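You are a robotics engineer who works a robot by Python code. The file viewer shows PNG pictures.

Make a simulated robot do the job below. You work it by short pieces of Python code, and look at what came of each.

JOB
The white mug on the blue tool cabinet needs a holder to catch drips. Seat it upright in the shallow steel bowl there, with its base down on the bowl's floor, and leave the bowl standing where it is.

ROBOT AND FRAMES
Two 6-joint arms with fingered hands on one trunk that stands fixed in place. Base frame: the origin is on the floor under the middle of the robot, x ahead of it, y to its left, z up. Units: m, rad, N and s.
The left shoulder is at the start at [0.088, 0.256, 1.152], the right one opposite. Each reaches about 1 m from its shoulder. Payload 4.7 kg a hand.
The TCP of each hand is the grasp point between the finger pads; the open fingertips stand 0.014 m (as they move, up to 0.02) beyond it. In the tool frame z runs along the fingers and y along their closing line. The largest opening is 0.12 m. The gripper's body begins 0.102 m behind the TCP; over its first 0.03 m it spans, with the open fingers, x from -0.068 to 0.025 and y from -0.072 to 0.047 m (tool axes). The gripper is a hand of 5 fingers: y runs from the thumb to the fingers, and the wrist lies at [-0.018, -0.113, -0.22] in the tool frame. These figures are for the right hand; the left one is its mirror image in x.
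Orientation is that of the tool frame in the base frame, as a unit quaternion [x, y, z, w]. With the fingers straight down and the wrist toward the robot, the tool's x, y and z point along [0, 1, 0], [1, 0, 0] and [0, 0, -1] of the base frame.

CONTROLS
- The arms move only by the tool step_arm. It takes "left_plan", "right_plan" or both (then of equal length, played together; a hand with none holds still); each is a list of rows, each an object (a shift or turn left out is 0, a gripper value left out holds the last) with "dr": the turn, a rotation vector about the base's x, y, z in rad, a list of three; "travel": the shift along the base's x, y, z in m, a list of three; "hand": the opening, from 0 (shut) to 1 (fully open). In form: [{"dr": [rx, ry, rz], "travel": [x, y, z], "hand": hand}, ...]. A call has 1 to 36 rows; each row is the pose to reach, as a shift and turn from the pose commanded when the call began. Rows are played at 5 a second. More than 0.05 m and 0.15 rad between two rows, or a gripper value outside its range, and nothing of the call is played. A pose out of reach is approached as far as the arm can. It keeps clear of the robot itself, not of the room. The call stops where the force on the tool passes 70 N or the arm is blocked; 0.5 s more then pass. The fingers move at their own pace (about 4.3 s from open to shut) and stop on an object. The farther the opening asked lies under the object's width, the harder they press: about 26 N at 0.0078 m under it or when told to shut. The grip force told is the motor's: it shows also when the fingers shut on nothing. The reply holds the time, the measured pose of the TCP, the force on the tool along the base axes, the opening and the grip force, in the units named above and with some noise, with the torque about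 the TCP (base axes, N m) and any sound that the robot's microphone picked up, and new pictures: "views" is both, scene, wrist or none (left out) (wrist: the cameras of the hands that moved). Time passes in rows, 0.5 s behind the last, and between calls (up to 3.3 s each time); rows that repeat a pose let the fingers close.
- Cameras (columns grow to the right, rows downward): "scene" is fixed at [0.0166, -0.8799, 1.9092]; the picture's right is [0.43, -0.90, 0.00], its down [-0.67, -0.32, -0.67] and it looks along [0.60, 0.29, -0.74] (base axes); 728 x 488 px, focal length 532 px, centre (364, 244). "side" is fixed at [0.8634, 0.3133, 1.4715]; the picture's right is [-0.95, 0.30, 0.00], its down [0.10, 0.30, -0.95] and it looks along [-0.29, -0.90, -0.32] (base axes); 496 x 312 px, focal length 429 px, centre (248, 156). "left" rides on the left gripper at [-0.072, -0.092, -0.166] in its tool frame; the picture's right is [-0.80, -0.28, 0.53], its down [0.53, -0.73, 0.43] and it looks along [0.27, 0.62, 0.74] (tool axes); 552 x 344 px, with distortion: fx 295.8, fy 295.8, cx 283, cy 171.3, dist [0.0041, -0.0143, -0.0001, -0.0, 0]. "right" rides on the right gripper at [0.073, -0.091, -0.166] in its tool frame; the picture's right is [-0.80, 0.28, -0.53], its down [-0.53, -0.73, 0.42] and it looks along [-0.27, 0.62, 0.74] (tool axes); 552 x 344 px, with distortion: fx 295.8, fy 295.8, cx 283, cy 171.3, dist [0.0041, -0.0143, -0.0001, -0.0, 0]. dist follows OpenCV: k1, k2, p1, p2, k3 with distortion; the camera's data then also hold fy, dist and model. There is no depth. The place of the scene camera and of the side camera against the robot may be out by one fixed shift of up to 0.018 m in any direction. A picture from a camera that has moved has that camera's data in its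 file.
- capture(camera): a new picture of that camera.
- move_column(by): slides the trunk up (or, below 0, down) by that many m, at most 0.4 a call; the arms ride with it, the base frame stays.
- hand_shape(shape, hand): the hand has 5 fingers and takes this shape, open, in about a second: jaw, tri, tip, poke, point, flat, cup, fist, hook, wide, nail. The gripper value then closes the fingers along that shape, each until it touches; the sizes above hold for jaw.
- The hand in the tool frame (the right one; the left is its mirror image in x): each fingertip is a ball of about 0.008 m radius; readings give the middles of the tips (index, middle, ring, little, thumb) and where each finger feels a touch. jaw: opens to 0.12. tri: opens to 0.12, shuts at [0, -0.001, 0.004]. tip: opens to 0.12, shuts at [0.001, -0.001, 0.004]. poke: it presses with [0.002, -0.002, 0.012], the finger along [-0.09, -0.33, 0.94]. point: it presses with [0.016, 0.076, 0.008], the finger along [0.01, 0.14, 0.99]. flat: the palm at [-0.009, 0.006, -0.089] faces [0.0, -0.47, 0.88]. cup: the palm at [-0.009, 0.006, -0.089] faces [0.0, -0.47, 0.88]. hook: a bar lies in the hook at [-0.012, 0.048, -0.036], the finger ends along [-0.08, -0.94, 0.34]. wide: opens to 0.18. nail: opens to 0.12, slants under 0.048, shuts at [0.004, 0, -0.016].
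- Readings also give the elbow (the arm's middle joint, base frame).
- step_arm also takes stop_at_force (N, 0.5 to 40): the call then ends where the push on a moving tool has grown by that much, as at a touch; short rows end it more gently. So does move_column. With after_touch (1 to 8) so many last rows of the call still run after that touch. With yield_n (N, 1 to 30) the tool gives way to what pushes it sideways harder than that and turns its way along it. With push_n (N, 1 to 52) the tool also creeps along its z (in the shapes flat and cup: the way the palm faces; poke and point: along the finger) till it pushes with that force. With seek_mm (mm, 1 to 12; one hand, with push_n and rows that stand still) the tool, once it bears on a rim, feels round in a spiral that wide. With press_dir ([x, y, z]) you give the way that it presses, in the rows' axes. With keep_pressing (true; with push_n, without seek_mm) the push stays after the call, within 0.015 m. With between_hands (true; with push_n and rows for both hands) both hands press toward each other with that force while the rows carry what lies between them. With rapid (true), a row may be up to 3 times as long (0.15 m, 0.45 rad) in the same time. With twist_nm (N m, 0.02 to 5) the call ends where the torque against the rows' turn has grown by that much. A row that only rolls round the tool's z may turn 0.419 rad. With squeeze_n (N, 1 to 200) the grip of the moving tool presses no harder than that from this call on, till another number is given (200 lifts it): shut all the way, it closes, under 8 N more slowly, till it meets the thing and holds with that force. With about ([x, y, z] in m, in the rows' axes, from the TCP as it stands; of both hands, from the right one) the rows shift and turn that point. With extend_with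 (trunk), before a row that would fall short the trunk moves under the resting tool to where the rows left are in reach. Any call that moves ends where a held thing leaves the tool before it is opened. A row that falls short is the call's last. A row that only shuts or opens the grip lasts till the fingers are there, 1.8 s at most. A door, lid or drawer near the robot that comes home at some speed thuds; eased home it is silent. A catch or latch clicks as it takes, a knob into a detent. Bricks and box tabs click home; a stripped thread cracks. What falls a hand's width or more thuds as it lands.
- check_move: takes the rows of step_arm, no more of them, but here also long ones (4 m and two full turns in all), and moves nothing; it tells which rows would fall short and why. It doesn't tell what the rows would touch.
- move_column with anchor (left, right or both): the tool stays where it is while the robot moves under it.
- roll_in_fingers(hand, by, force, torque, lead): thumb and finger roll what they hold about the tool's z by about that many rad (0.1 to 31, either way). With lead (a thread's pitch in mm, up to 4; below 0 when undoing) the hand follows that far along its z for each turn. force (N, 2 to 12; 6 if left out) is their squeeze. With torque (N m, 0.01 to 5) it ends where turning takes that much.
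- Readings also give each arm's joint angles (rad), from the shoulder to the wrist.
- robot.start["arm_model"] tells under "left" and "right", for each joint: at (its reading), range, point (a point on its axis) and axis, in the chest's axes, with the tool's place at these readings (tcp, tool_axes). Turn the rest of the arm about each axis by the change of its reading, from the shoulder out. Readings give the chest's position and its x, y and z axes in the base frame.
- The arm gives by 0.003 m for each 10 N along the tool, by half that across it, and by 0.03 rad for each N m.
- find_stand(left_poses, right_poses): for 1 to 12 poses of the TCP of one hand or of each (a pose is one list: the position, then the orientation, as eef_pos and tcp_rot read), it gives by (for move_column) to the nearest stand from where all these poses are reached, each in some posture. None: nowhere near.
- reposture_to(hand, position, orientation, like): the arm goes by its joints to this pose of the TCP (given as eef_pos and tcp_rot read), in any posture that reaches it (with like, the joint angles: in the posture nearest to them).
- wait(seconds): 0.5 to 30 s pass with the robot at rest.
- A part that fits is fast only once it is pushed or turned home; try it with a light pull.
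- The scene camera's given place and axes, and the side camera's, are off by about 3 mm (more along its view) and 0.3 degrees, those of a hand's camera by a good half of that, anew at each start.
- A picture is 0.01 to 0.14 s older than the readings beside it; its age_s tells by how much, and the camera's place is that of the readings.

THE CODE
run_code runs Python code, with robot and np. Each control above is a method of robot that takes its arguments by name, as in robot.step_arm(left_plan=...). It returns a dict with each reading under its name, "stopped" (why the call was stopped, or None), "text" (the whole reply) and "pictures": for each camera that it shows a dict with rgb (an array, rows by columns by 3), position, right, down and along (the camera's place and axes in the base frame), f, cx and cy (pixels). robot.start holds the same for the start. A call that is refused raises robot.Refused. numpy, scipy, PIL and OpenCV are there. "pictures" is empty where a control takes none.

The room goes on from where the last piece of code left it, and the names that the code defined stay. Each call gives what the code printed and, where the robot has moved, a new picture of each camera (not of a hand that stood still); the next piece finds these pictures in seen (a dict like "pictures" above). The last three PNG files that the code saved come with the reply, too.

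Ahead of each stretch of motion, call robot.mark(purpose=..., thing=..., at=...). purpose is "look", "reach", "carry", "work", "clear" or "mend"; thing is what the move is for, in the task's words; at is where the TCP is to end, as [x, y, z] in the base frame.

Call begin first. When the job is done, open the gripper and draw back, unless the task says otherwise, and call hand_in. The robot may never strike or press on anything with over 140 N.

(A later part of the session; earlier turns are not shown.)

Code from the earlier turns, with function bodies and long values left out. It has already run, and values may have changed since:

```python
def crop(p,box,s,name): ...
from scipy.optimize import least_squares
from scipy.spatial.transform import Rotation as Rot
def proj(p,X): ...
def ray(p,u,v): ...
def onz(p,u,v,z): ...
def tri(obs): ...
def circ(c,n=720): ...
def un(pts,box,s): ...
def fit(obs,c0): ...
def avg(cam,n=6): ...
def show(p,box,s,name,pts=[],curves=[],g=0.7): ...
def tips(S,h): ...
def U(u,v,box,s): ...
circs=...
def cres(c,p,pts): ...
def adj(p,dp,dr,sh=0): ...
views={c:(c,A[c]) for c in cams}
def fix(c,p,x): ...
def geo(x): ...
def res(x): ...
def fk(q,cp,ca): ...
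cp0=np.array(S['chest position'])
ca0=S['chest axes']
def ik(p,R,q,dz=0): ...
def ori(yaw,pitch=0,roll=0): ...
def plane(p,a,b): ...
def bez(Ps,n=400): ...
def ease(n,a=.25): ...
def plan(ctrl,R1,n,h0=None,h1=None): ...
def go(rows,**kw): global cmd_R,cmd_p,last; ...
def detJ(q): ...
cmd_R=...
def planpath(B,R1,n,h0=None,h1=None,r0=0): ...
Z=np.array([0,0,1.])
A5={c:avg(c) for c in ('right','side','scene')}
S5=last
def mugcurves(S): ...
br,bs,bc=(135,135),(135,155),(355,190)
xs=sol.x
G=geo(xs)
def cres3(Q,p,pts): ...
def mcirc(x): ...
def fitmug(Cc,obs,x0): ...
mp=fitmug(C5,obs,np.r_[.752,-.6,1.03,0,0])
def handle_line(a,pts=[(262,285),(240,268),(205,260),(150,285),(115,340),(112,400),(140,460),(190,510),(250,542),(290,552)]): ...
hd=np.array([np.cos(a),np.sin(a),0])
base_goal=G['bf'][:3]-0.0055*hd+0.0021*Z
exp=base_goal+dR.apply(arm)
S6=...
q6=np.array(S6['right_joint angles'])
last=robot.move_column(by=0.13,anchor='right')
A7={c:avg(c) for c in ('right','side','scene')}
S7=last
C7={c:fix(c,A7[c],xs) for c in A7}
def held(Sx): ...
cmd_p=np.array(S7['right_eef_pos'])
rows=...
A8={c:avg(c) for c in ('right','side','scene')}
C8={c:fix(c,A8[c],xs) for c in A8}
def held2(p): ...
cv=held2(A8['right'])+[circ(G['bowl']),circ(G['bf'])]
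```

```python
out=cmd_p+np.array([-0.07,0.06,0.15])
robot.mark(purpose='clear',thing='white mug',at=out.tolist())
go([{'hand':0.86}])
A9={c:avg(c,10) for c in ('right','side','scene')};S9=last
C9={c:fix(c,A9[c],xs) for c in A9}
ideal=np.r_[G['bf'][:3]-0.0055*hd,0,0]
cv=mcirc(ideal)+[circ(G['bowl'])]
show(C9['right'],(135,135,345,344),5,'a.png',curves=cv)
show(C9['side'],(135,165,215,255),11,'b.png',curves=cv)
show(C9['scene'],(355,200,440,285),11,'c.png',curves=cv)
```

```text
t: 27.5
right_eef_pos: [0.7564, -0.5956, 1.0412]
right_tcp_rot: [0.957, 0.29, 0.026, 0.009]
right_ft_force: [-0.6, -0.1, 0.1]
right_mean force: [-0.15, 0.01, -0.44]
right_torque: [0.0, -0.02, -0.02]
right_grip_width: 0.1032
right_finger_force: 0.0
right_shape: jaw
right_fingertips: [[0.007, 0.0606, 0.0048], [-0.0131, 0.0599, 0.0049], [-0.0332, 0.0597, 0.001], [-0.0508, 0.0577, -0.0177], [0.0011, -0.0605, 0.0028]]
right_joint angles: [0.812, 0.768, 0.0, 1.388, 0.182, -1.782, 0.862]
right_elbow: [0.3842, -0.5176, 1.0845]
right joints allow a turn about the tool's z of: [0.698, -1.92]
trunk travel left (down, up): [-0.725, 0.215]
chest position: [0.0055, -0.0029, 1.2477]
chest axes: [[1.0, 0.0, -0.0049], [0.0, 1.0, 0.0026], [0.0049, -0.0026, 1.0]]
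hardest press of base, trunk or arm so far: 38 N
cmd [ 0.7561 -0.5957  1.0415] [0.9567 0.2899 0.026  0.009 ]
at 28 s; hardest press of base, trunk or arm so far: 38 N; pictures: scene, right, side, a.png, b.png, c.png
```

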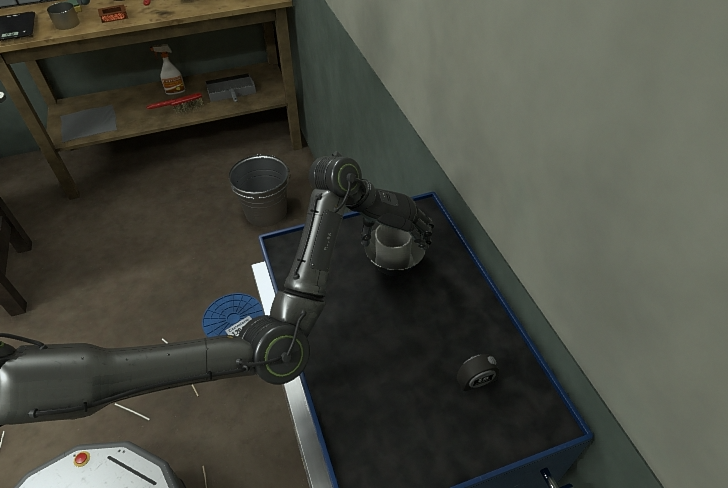

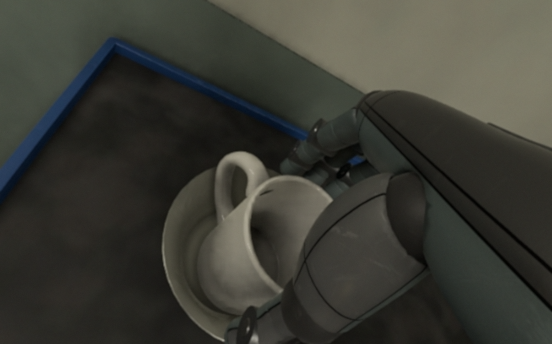

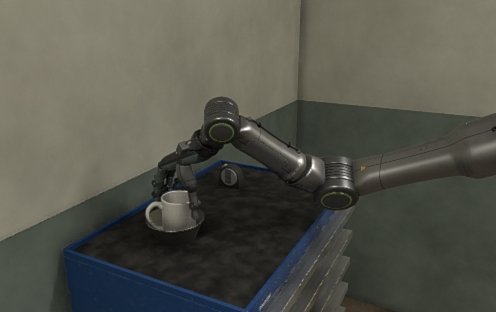

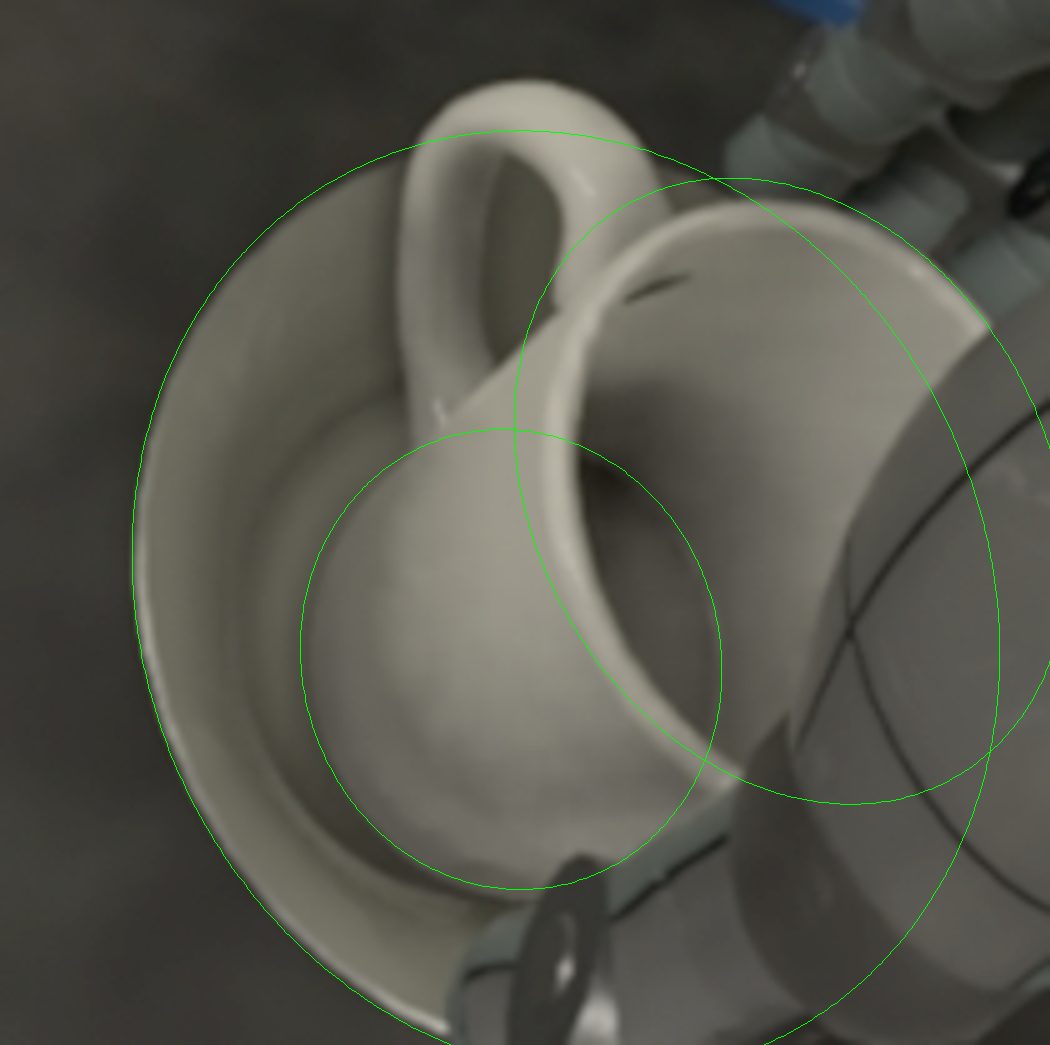

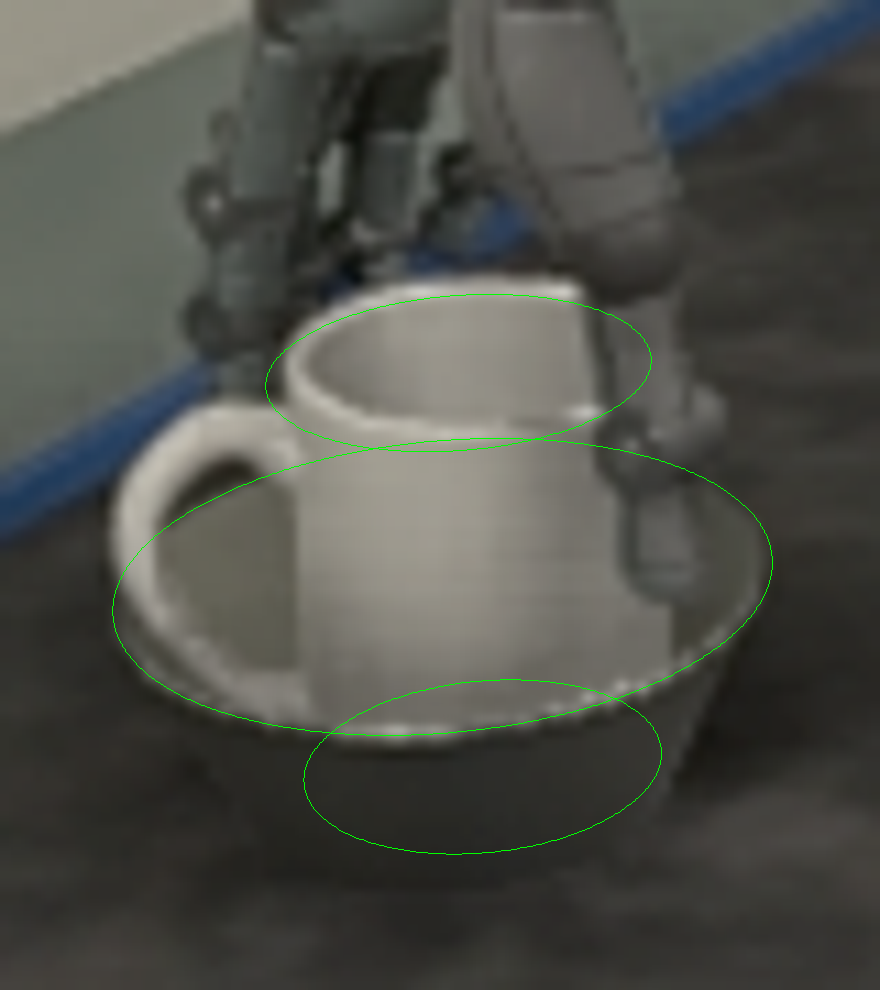

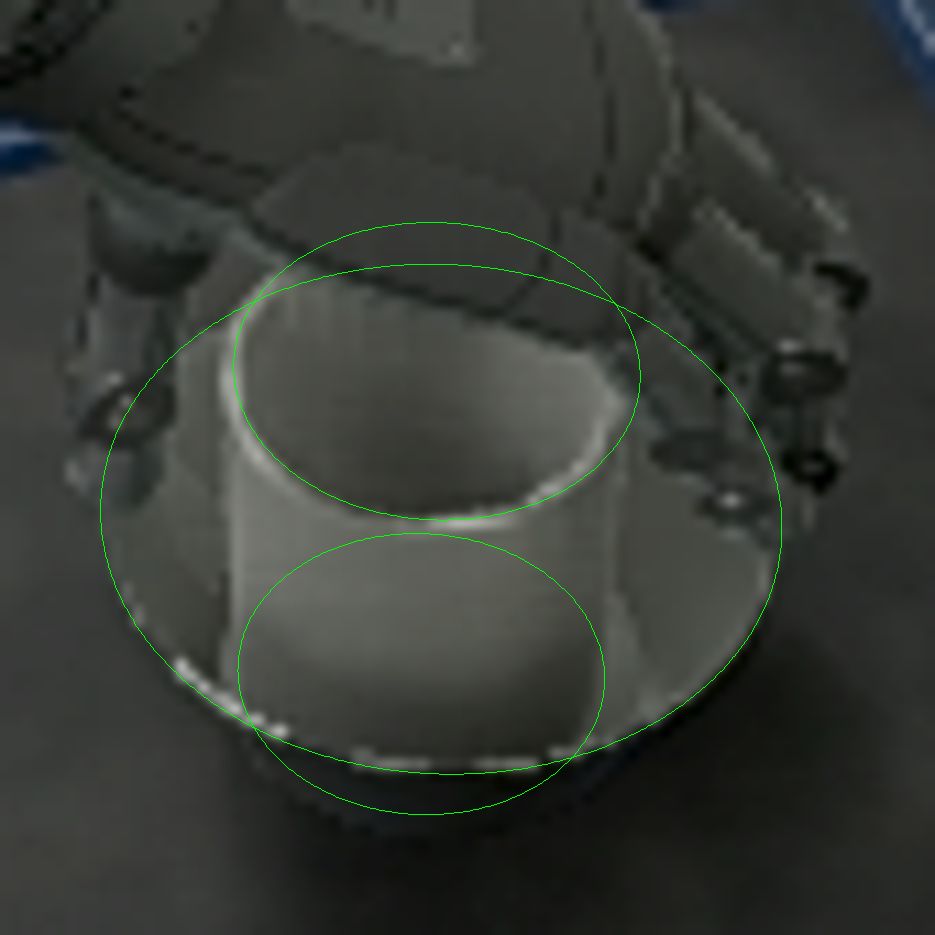

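```python
bs2,bc2=(135,165),(355,200)
obs9=[(0,'right',un([(768,200),(850,214),(925,258),(980,316),(690,215),(600,284),(544,450),(562,580),(615,685),(680,757),(720,788)],br,5)),
(1,'right',un([(350,518),(318,580),(307,655),(328,755),(390,843),(470,890),(515,896)],br,5)),
(0,'side',un([(286,360),(320,314),(400,285),(490,278),(570,286),(325,410),(420,432),(520,433),(590,421)],bs2,11)),
(0,'scene',un([(220,378),(240,305),(275,268),(626,410),(590,475),(520,520),(445,530),(340,510),(250,455)],bc2,11))]
m9=fitmug(C9,obs9,ideal);print(m9,np.degrees(m9[3:]),'offset',m9[:3]-G['bf'][:3],'low edge',mcirc(m9)[1][:,2].min()-.002-G['bf'][2])
# floor height of the bowl, fitted freely
Cc={k:fix(c,p,xs) for k,(c,p) in views.items()}
r=least_squares(lambda v:np.concatenate([cres(np.r_[G['bf'][:2],v],Cc[c],pts) for c,pts in circs['bf']]),G['bf'][2:],x_scale=.003);print('floor',r.x)
show(C9['right'],(160,215,280,335),9,'a.png',g=.5)
```

```text
[-0.4  0.1 -0.4 -1.4 -0.8 -0.7  0.3  0.7  0.2 -0.6 -0.9 -0.1  0.2  0.1 -0.1 -0.2 -0.  -0.4  0.4  0.9  0.9  0.7  0.5 -0.  -0.3 -0.2 -0.1  0.1  0.4
  0.5 -0.   0.1  0.1 -0.4 -0.8 -0.1]
[ 0.7536 -0.5991  0.9659  0.0004 -0.0391] [ 0.0201 -2.2419] offset [-0.0068  0.0007  0.0021] low edge 0.0006401531626916146
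floor [0.9634 0.043 ]
at 28 s; hardest press of base, trunk or arm so far: 38 N; pictures: a.png
```

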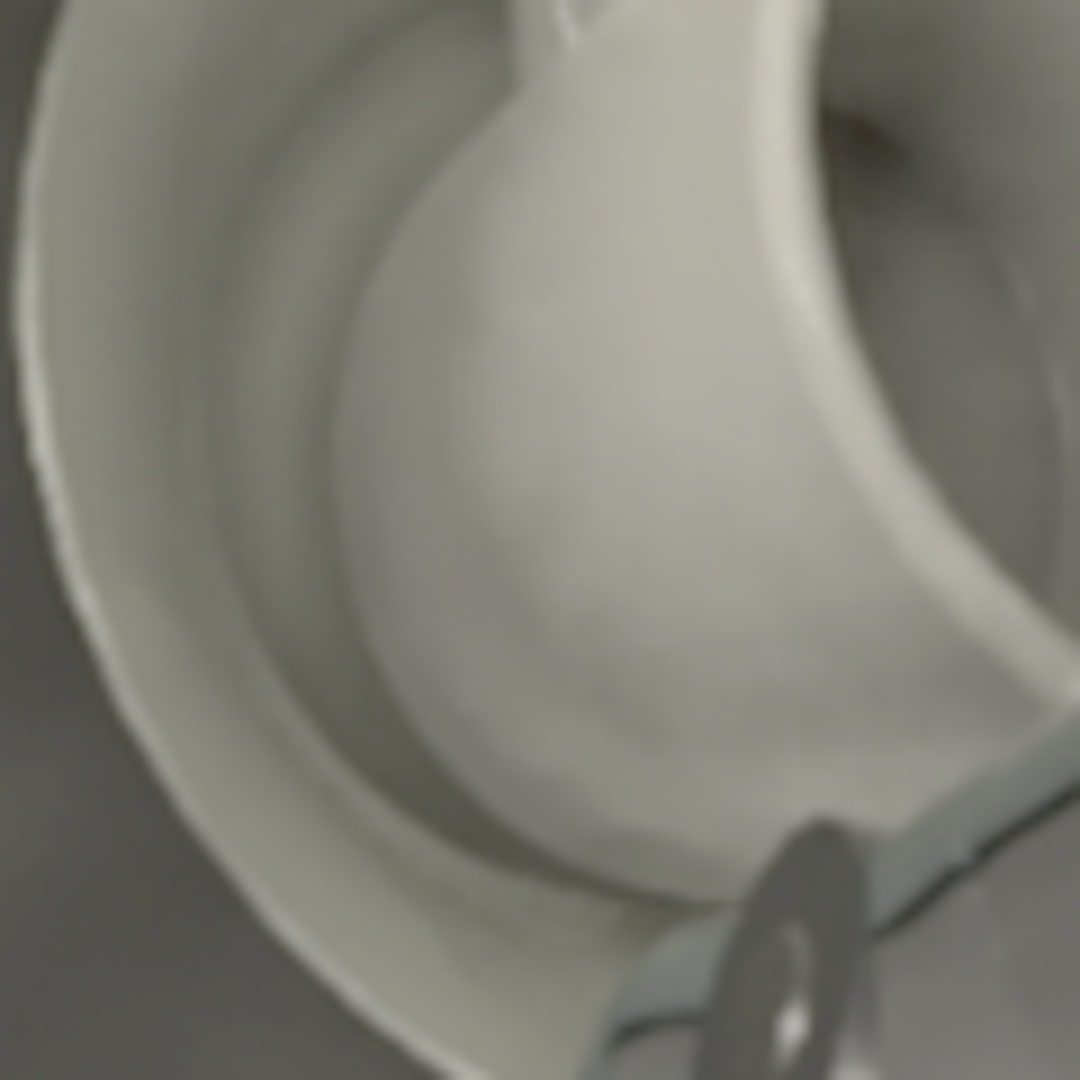

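```python
out=cmd_p+np.array([-0.06,0.03,0.14])
B=bez([cmd_p,cmd_p+[-.003,0,.07],cmd_p+[-.008,0,.11],out])
rows=planpath(B,cmd_R,9,.86,1.0)
for r in rows: r['hand']=min(1.0,r['hand'])
ck=robot.check_move(right_plan=rows)['text'];print(ck)
q=np.array(S9['right_joint angles']);ez=[]
for r in rows:
    q,e=ik(cmd_p+r['travel'],cmd_R,q,.13);ez.append(fk(q,cp0+[0,0,.13],ca0)[2][3][2])
print(np.array(ez))
if 'every row' in ck and min(ez)>1.075:
    robot.mark(purpose='clear',thing='white mug',at=out.tolist())
    go(rows)
    AF={c:avg(c) for c in ('right','side','scene')}
    cv=[mcirc(m9)[0],circ(G['bowl'])]
    show(fix('side',AF['side'],xs),(135,165,215,255),10,'b.png',curves=cv)
    show(fix('scene',AF['scene'],xs),(355,200,440,285),10,'c.png',curves=cv)
```

```text
right hand would fall short: row 7, 8, 9 (row 7: joint 5 at its end (1 is at the shoulder); short by 0.009 m and 0.0 rad; the last pose is in reach with the trunk moved by 0.1 m; with extend_with the robot looks for a place from which the rows are in reach)
right fingertips at the last pose, as now bent (base frame): [[0.737, -0.613, 1.179], [0.72, -0.624, 1.178], [0.703, -0.635, 1.181], [0.686, -0.643, 1.199], [0.663, -0.516, 1.175]]
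[1.0893 1.1004 1.1131 1.1253 1.1359 1.1437 1.1479 1.149  1.1492]
at 28 s; hardest press of base, trunk or arm so far: 38 N; pictures: scene, side
```

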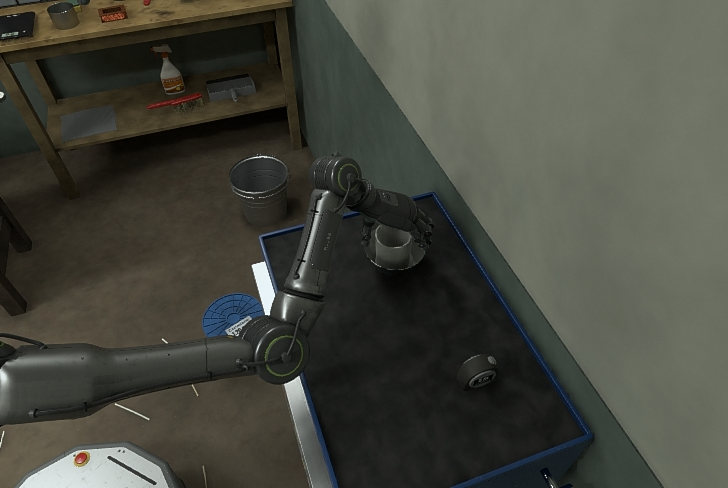

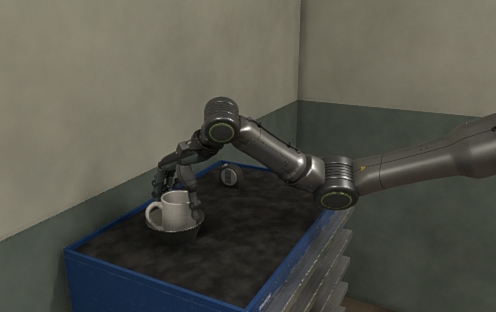

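```python
Rout=Rot.from_rotvec(cmd_R.apply([-np.radians(14),0,0]))*cmd_R;print(Rout.apply(Z))
out=cmd_p+np.array([-0.06,0.03,0.16])
B=bez([cmd_p,cmd_p+[-.003,0,.07],cmd_p+[-.008,0,.12],out])
rows=planpath(B,Rout,10,.86,1.0,r0=.3)
for r in rows: r['hand']=min(1.0,r['hand'])
ck=robot.check_move(right_plan=rows)['text'];print(ck)
q=np.array(S9['right_joint angles']);ez=[]
for r in rows:
    q,e=ik(cmd_p+r['travel'],Rot.from_rotvec(r['dr'])*cmd_R,q,.13);ez.append(fk(q,cp0+[0,0,.13],ca0)[2][3][2])
print(np.array(ez),fk(q,cp0+[0,0,.13],ca0)[2][5])
if 'every row' in ck and min(ez)>1.075:
    robot.mark(purpose='clear',thing='white mug',at=out.tolist())
    go(rows)
    AF={c:avg(c) for c in ('right','side','scene')}
    cv=[mcirc(m9)[0],circ(G['bowl'])]
    show(fix('side',AF['side'],xs),(135,165,215,255),10,'b.png',curves=cv)
    show(fix('scene',AF['scene'],xs),(355,200,440,285),10,'c.png',curves=cv)
```

```text
[ 0.1874 -0.2033 -0.961 ]
right hand would fall short: row 9, 10 (row 9: joint 5 at its end (1 is at the shoulder); short by 0.018 m and 0.035 rad; the last pose is in reach with the trunk moved by 0.05 m; with extend_with the robot looks for a place from which the rows are in reach)
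right fingertips at the last pose, as now bent (base frame): [[0.735, -0.612, 1.213], [0.719, -0.623, 1.212], [0.702, -0.634, 1.215], [0.682, -0.638, 1.232], [0.666, -0.519, 1.18]]
[1.0888 1.099  1.1118 1.1195 1.1239 1.1271 1.1287 1.1284 1.1259 1.1247] [ 0.5816 -0.4493  1.374 ]
at 28 s; hardest press of base, trunk or arm so far: 38 N; pictures: scene, side
```

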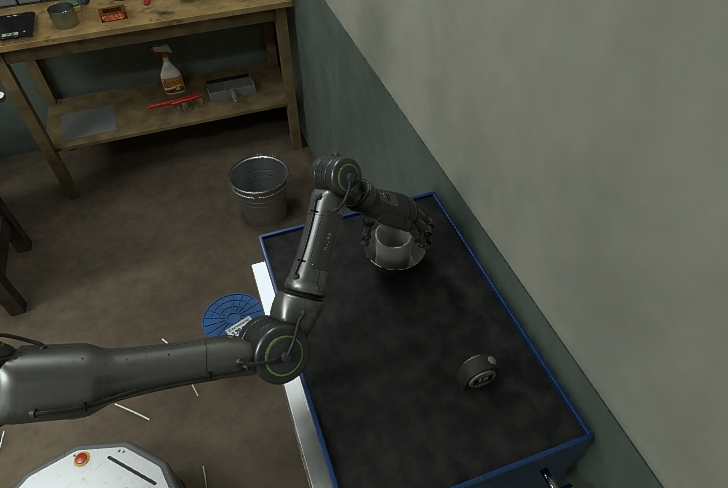

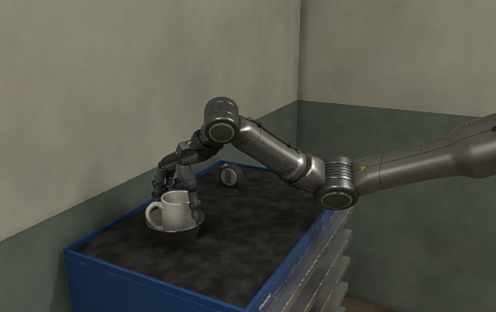

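```python
Rout=Rot.from_euler('z',10,degrees=True)*Rot.from_euler('y',-8,degrees=True)*cmd_R
out=cmd_p+np.array([-0.025,0.01,0.155])
B=bez([cmd_p,cmd_p+[-.003,0,.07],cmd_p+[-.006,0,.11],out])
rows=planpath(B,Rout,9,.86,1.0,r0=.3)
for r in rows: r['hand']=min(1.0,r['hand'])
ck=robot.check_move(right_plan=rows)['text'];print(ck)
q=np.array(S9['right_joint angles']);ez=[]
for r in rows:
    q,e=ik(cmd_p+r['travel'],Rot.from_rotvec(r['dr'])*cmd_R,q,.13);ez.append(fk(q,cp0+[0,0,.13],ca0)[2][3][2])
print(np.array(ez),q)
if 'every row' in ck and min(ez)>1.075:
    robot.mark(purpose='clear',thing='white mug',at=out.tolist())
    go(rows)
    AF={c:avg(c) for c in ('right','side','scene')}
    cv=[mcirc(m9)[0],circ(G['bowl'])]
    show(fix('side',AF['side'],xs),(135,165,215,255),10,'b.png',curves=cv)
    show(fix('scene',AF['scene'],xs),(355,200,440,285),10,'c.png',curves=cv)
```

```text
every row is in reach
right fingertips at the last pose, as now bent (base frame): [[0.779, -0.625, 1.199], [0.765, -0.639, 1.196], [0.75, -0.653, 1.197], [0.732, -0.665, 1.212], [0.691, -0.543, 1.185]]
[1.0891 1.0997 1.1123 1.1219 1.1317 1.1415 1.1513 1.1596 1.1629] [ 0.9178  0.9594  0.      1.5379  0.4645 -1.8462  0.8282]
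t: 29.9
right_eef_pos: [0.7316, -0.5875, 1.1964]
right_tcp_rot: [0.922, 0.374, 0.096, 0.023]
right_ft_force: [0.0, 0.4, -0.2]
right_torque: [0.01, 0.0, 0.03]
right_grip_width: 0.1156
right_finger_force: 0.0
right_shape: jaw
right_fingertips: [[0.0073, 0.0679, 0.0037], [-0.0132, 0.0676, 0.0039], [-0.0328, 0.0688, 0.0005], [-0.0506, 0.0627, -0.0207], [0.0005, -0.0688, 0.0026]]
right_joint angles: [0.909, 0.972, 0.0, 1.567, 0.482, -1.852, 0.838]
right_elbow: [0.3718, -0.5717, 1.1651]
right joints allow a turn about the tool's z of: [0.175, -2.094]
trunk travel left (down, up): [-0.725, 0.215]
chest position: [0.0053, -0.0032, 1.2477]
chest axes: [[1.0, 0.0, -0.0048], [0.0, 1.0, 0.0028], [0.0048, -0.0028, 1.0]]
hardest press of base, trunk or arm so far: 38 N
cmd [ 0.7311 -0.5857  1.1965] [0.9237 0.3705 0.0949 0.021 ]
at 30 s; hardest press of base, trunk or arm so far: 38 N; pictures: scene, right, side, b.png, c.png
```

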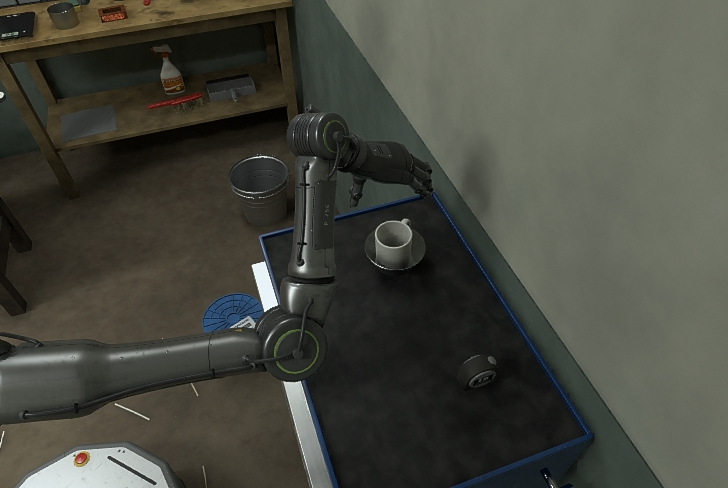

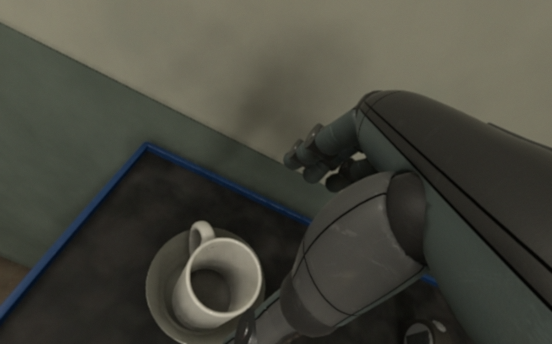

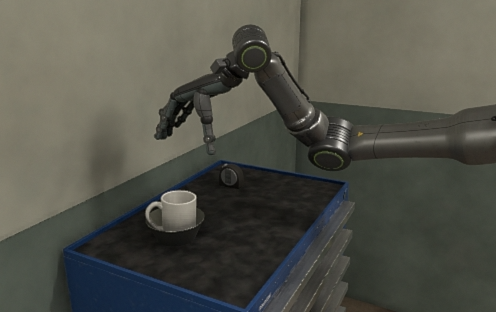

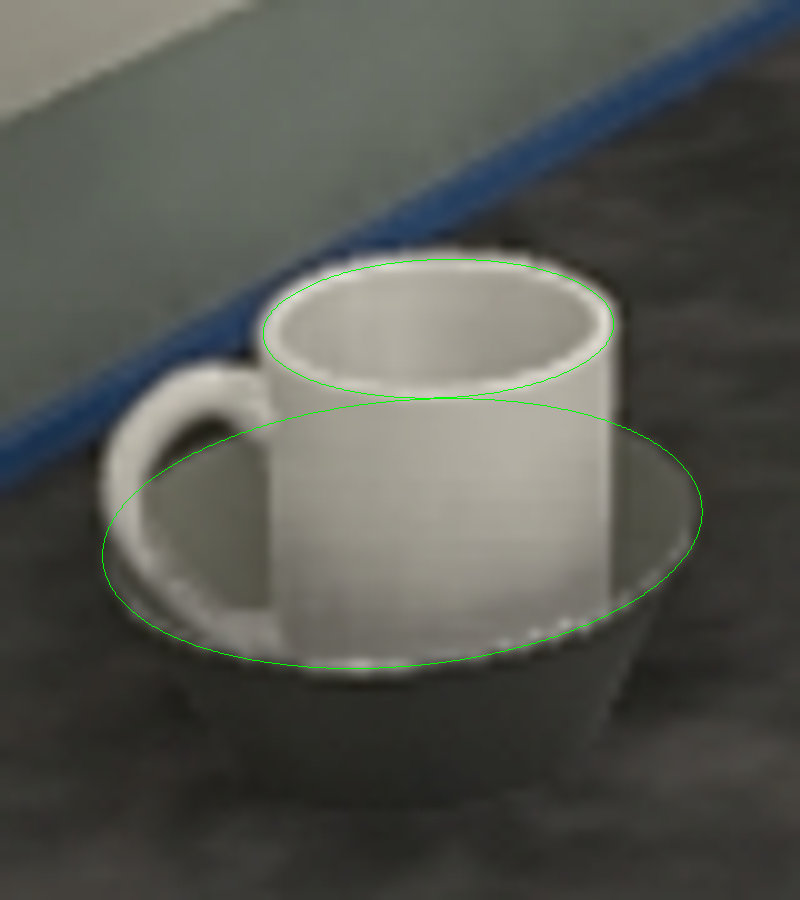

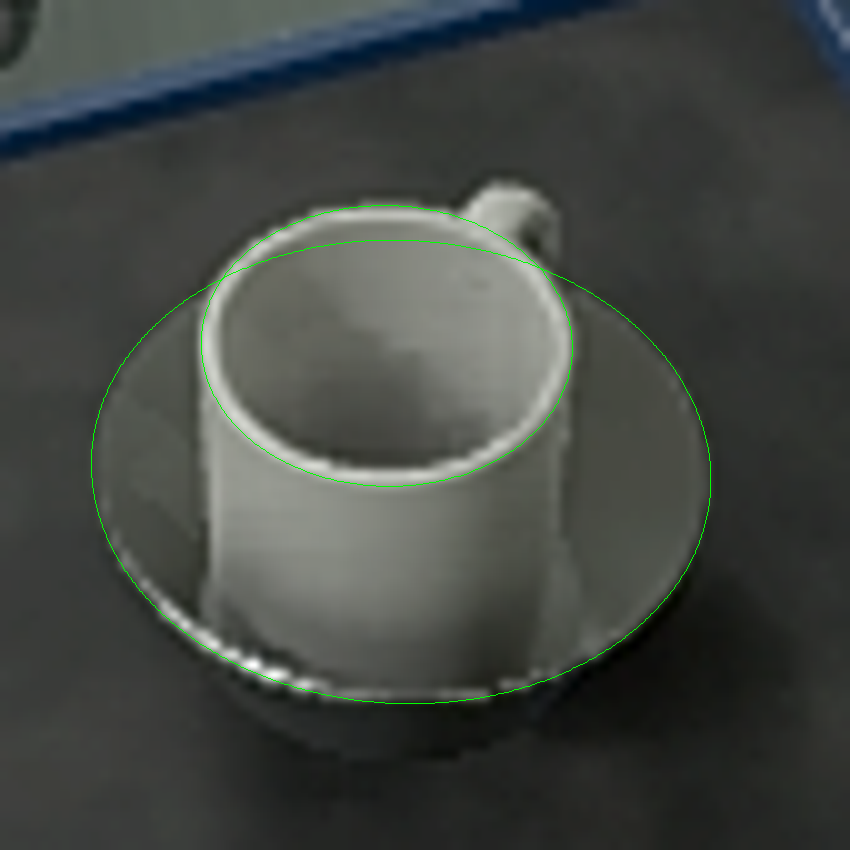

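Request:
hand_in()

```text
Handed in.
```

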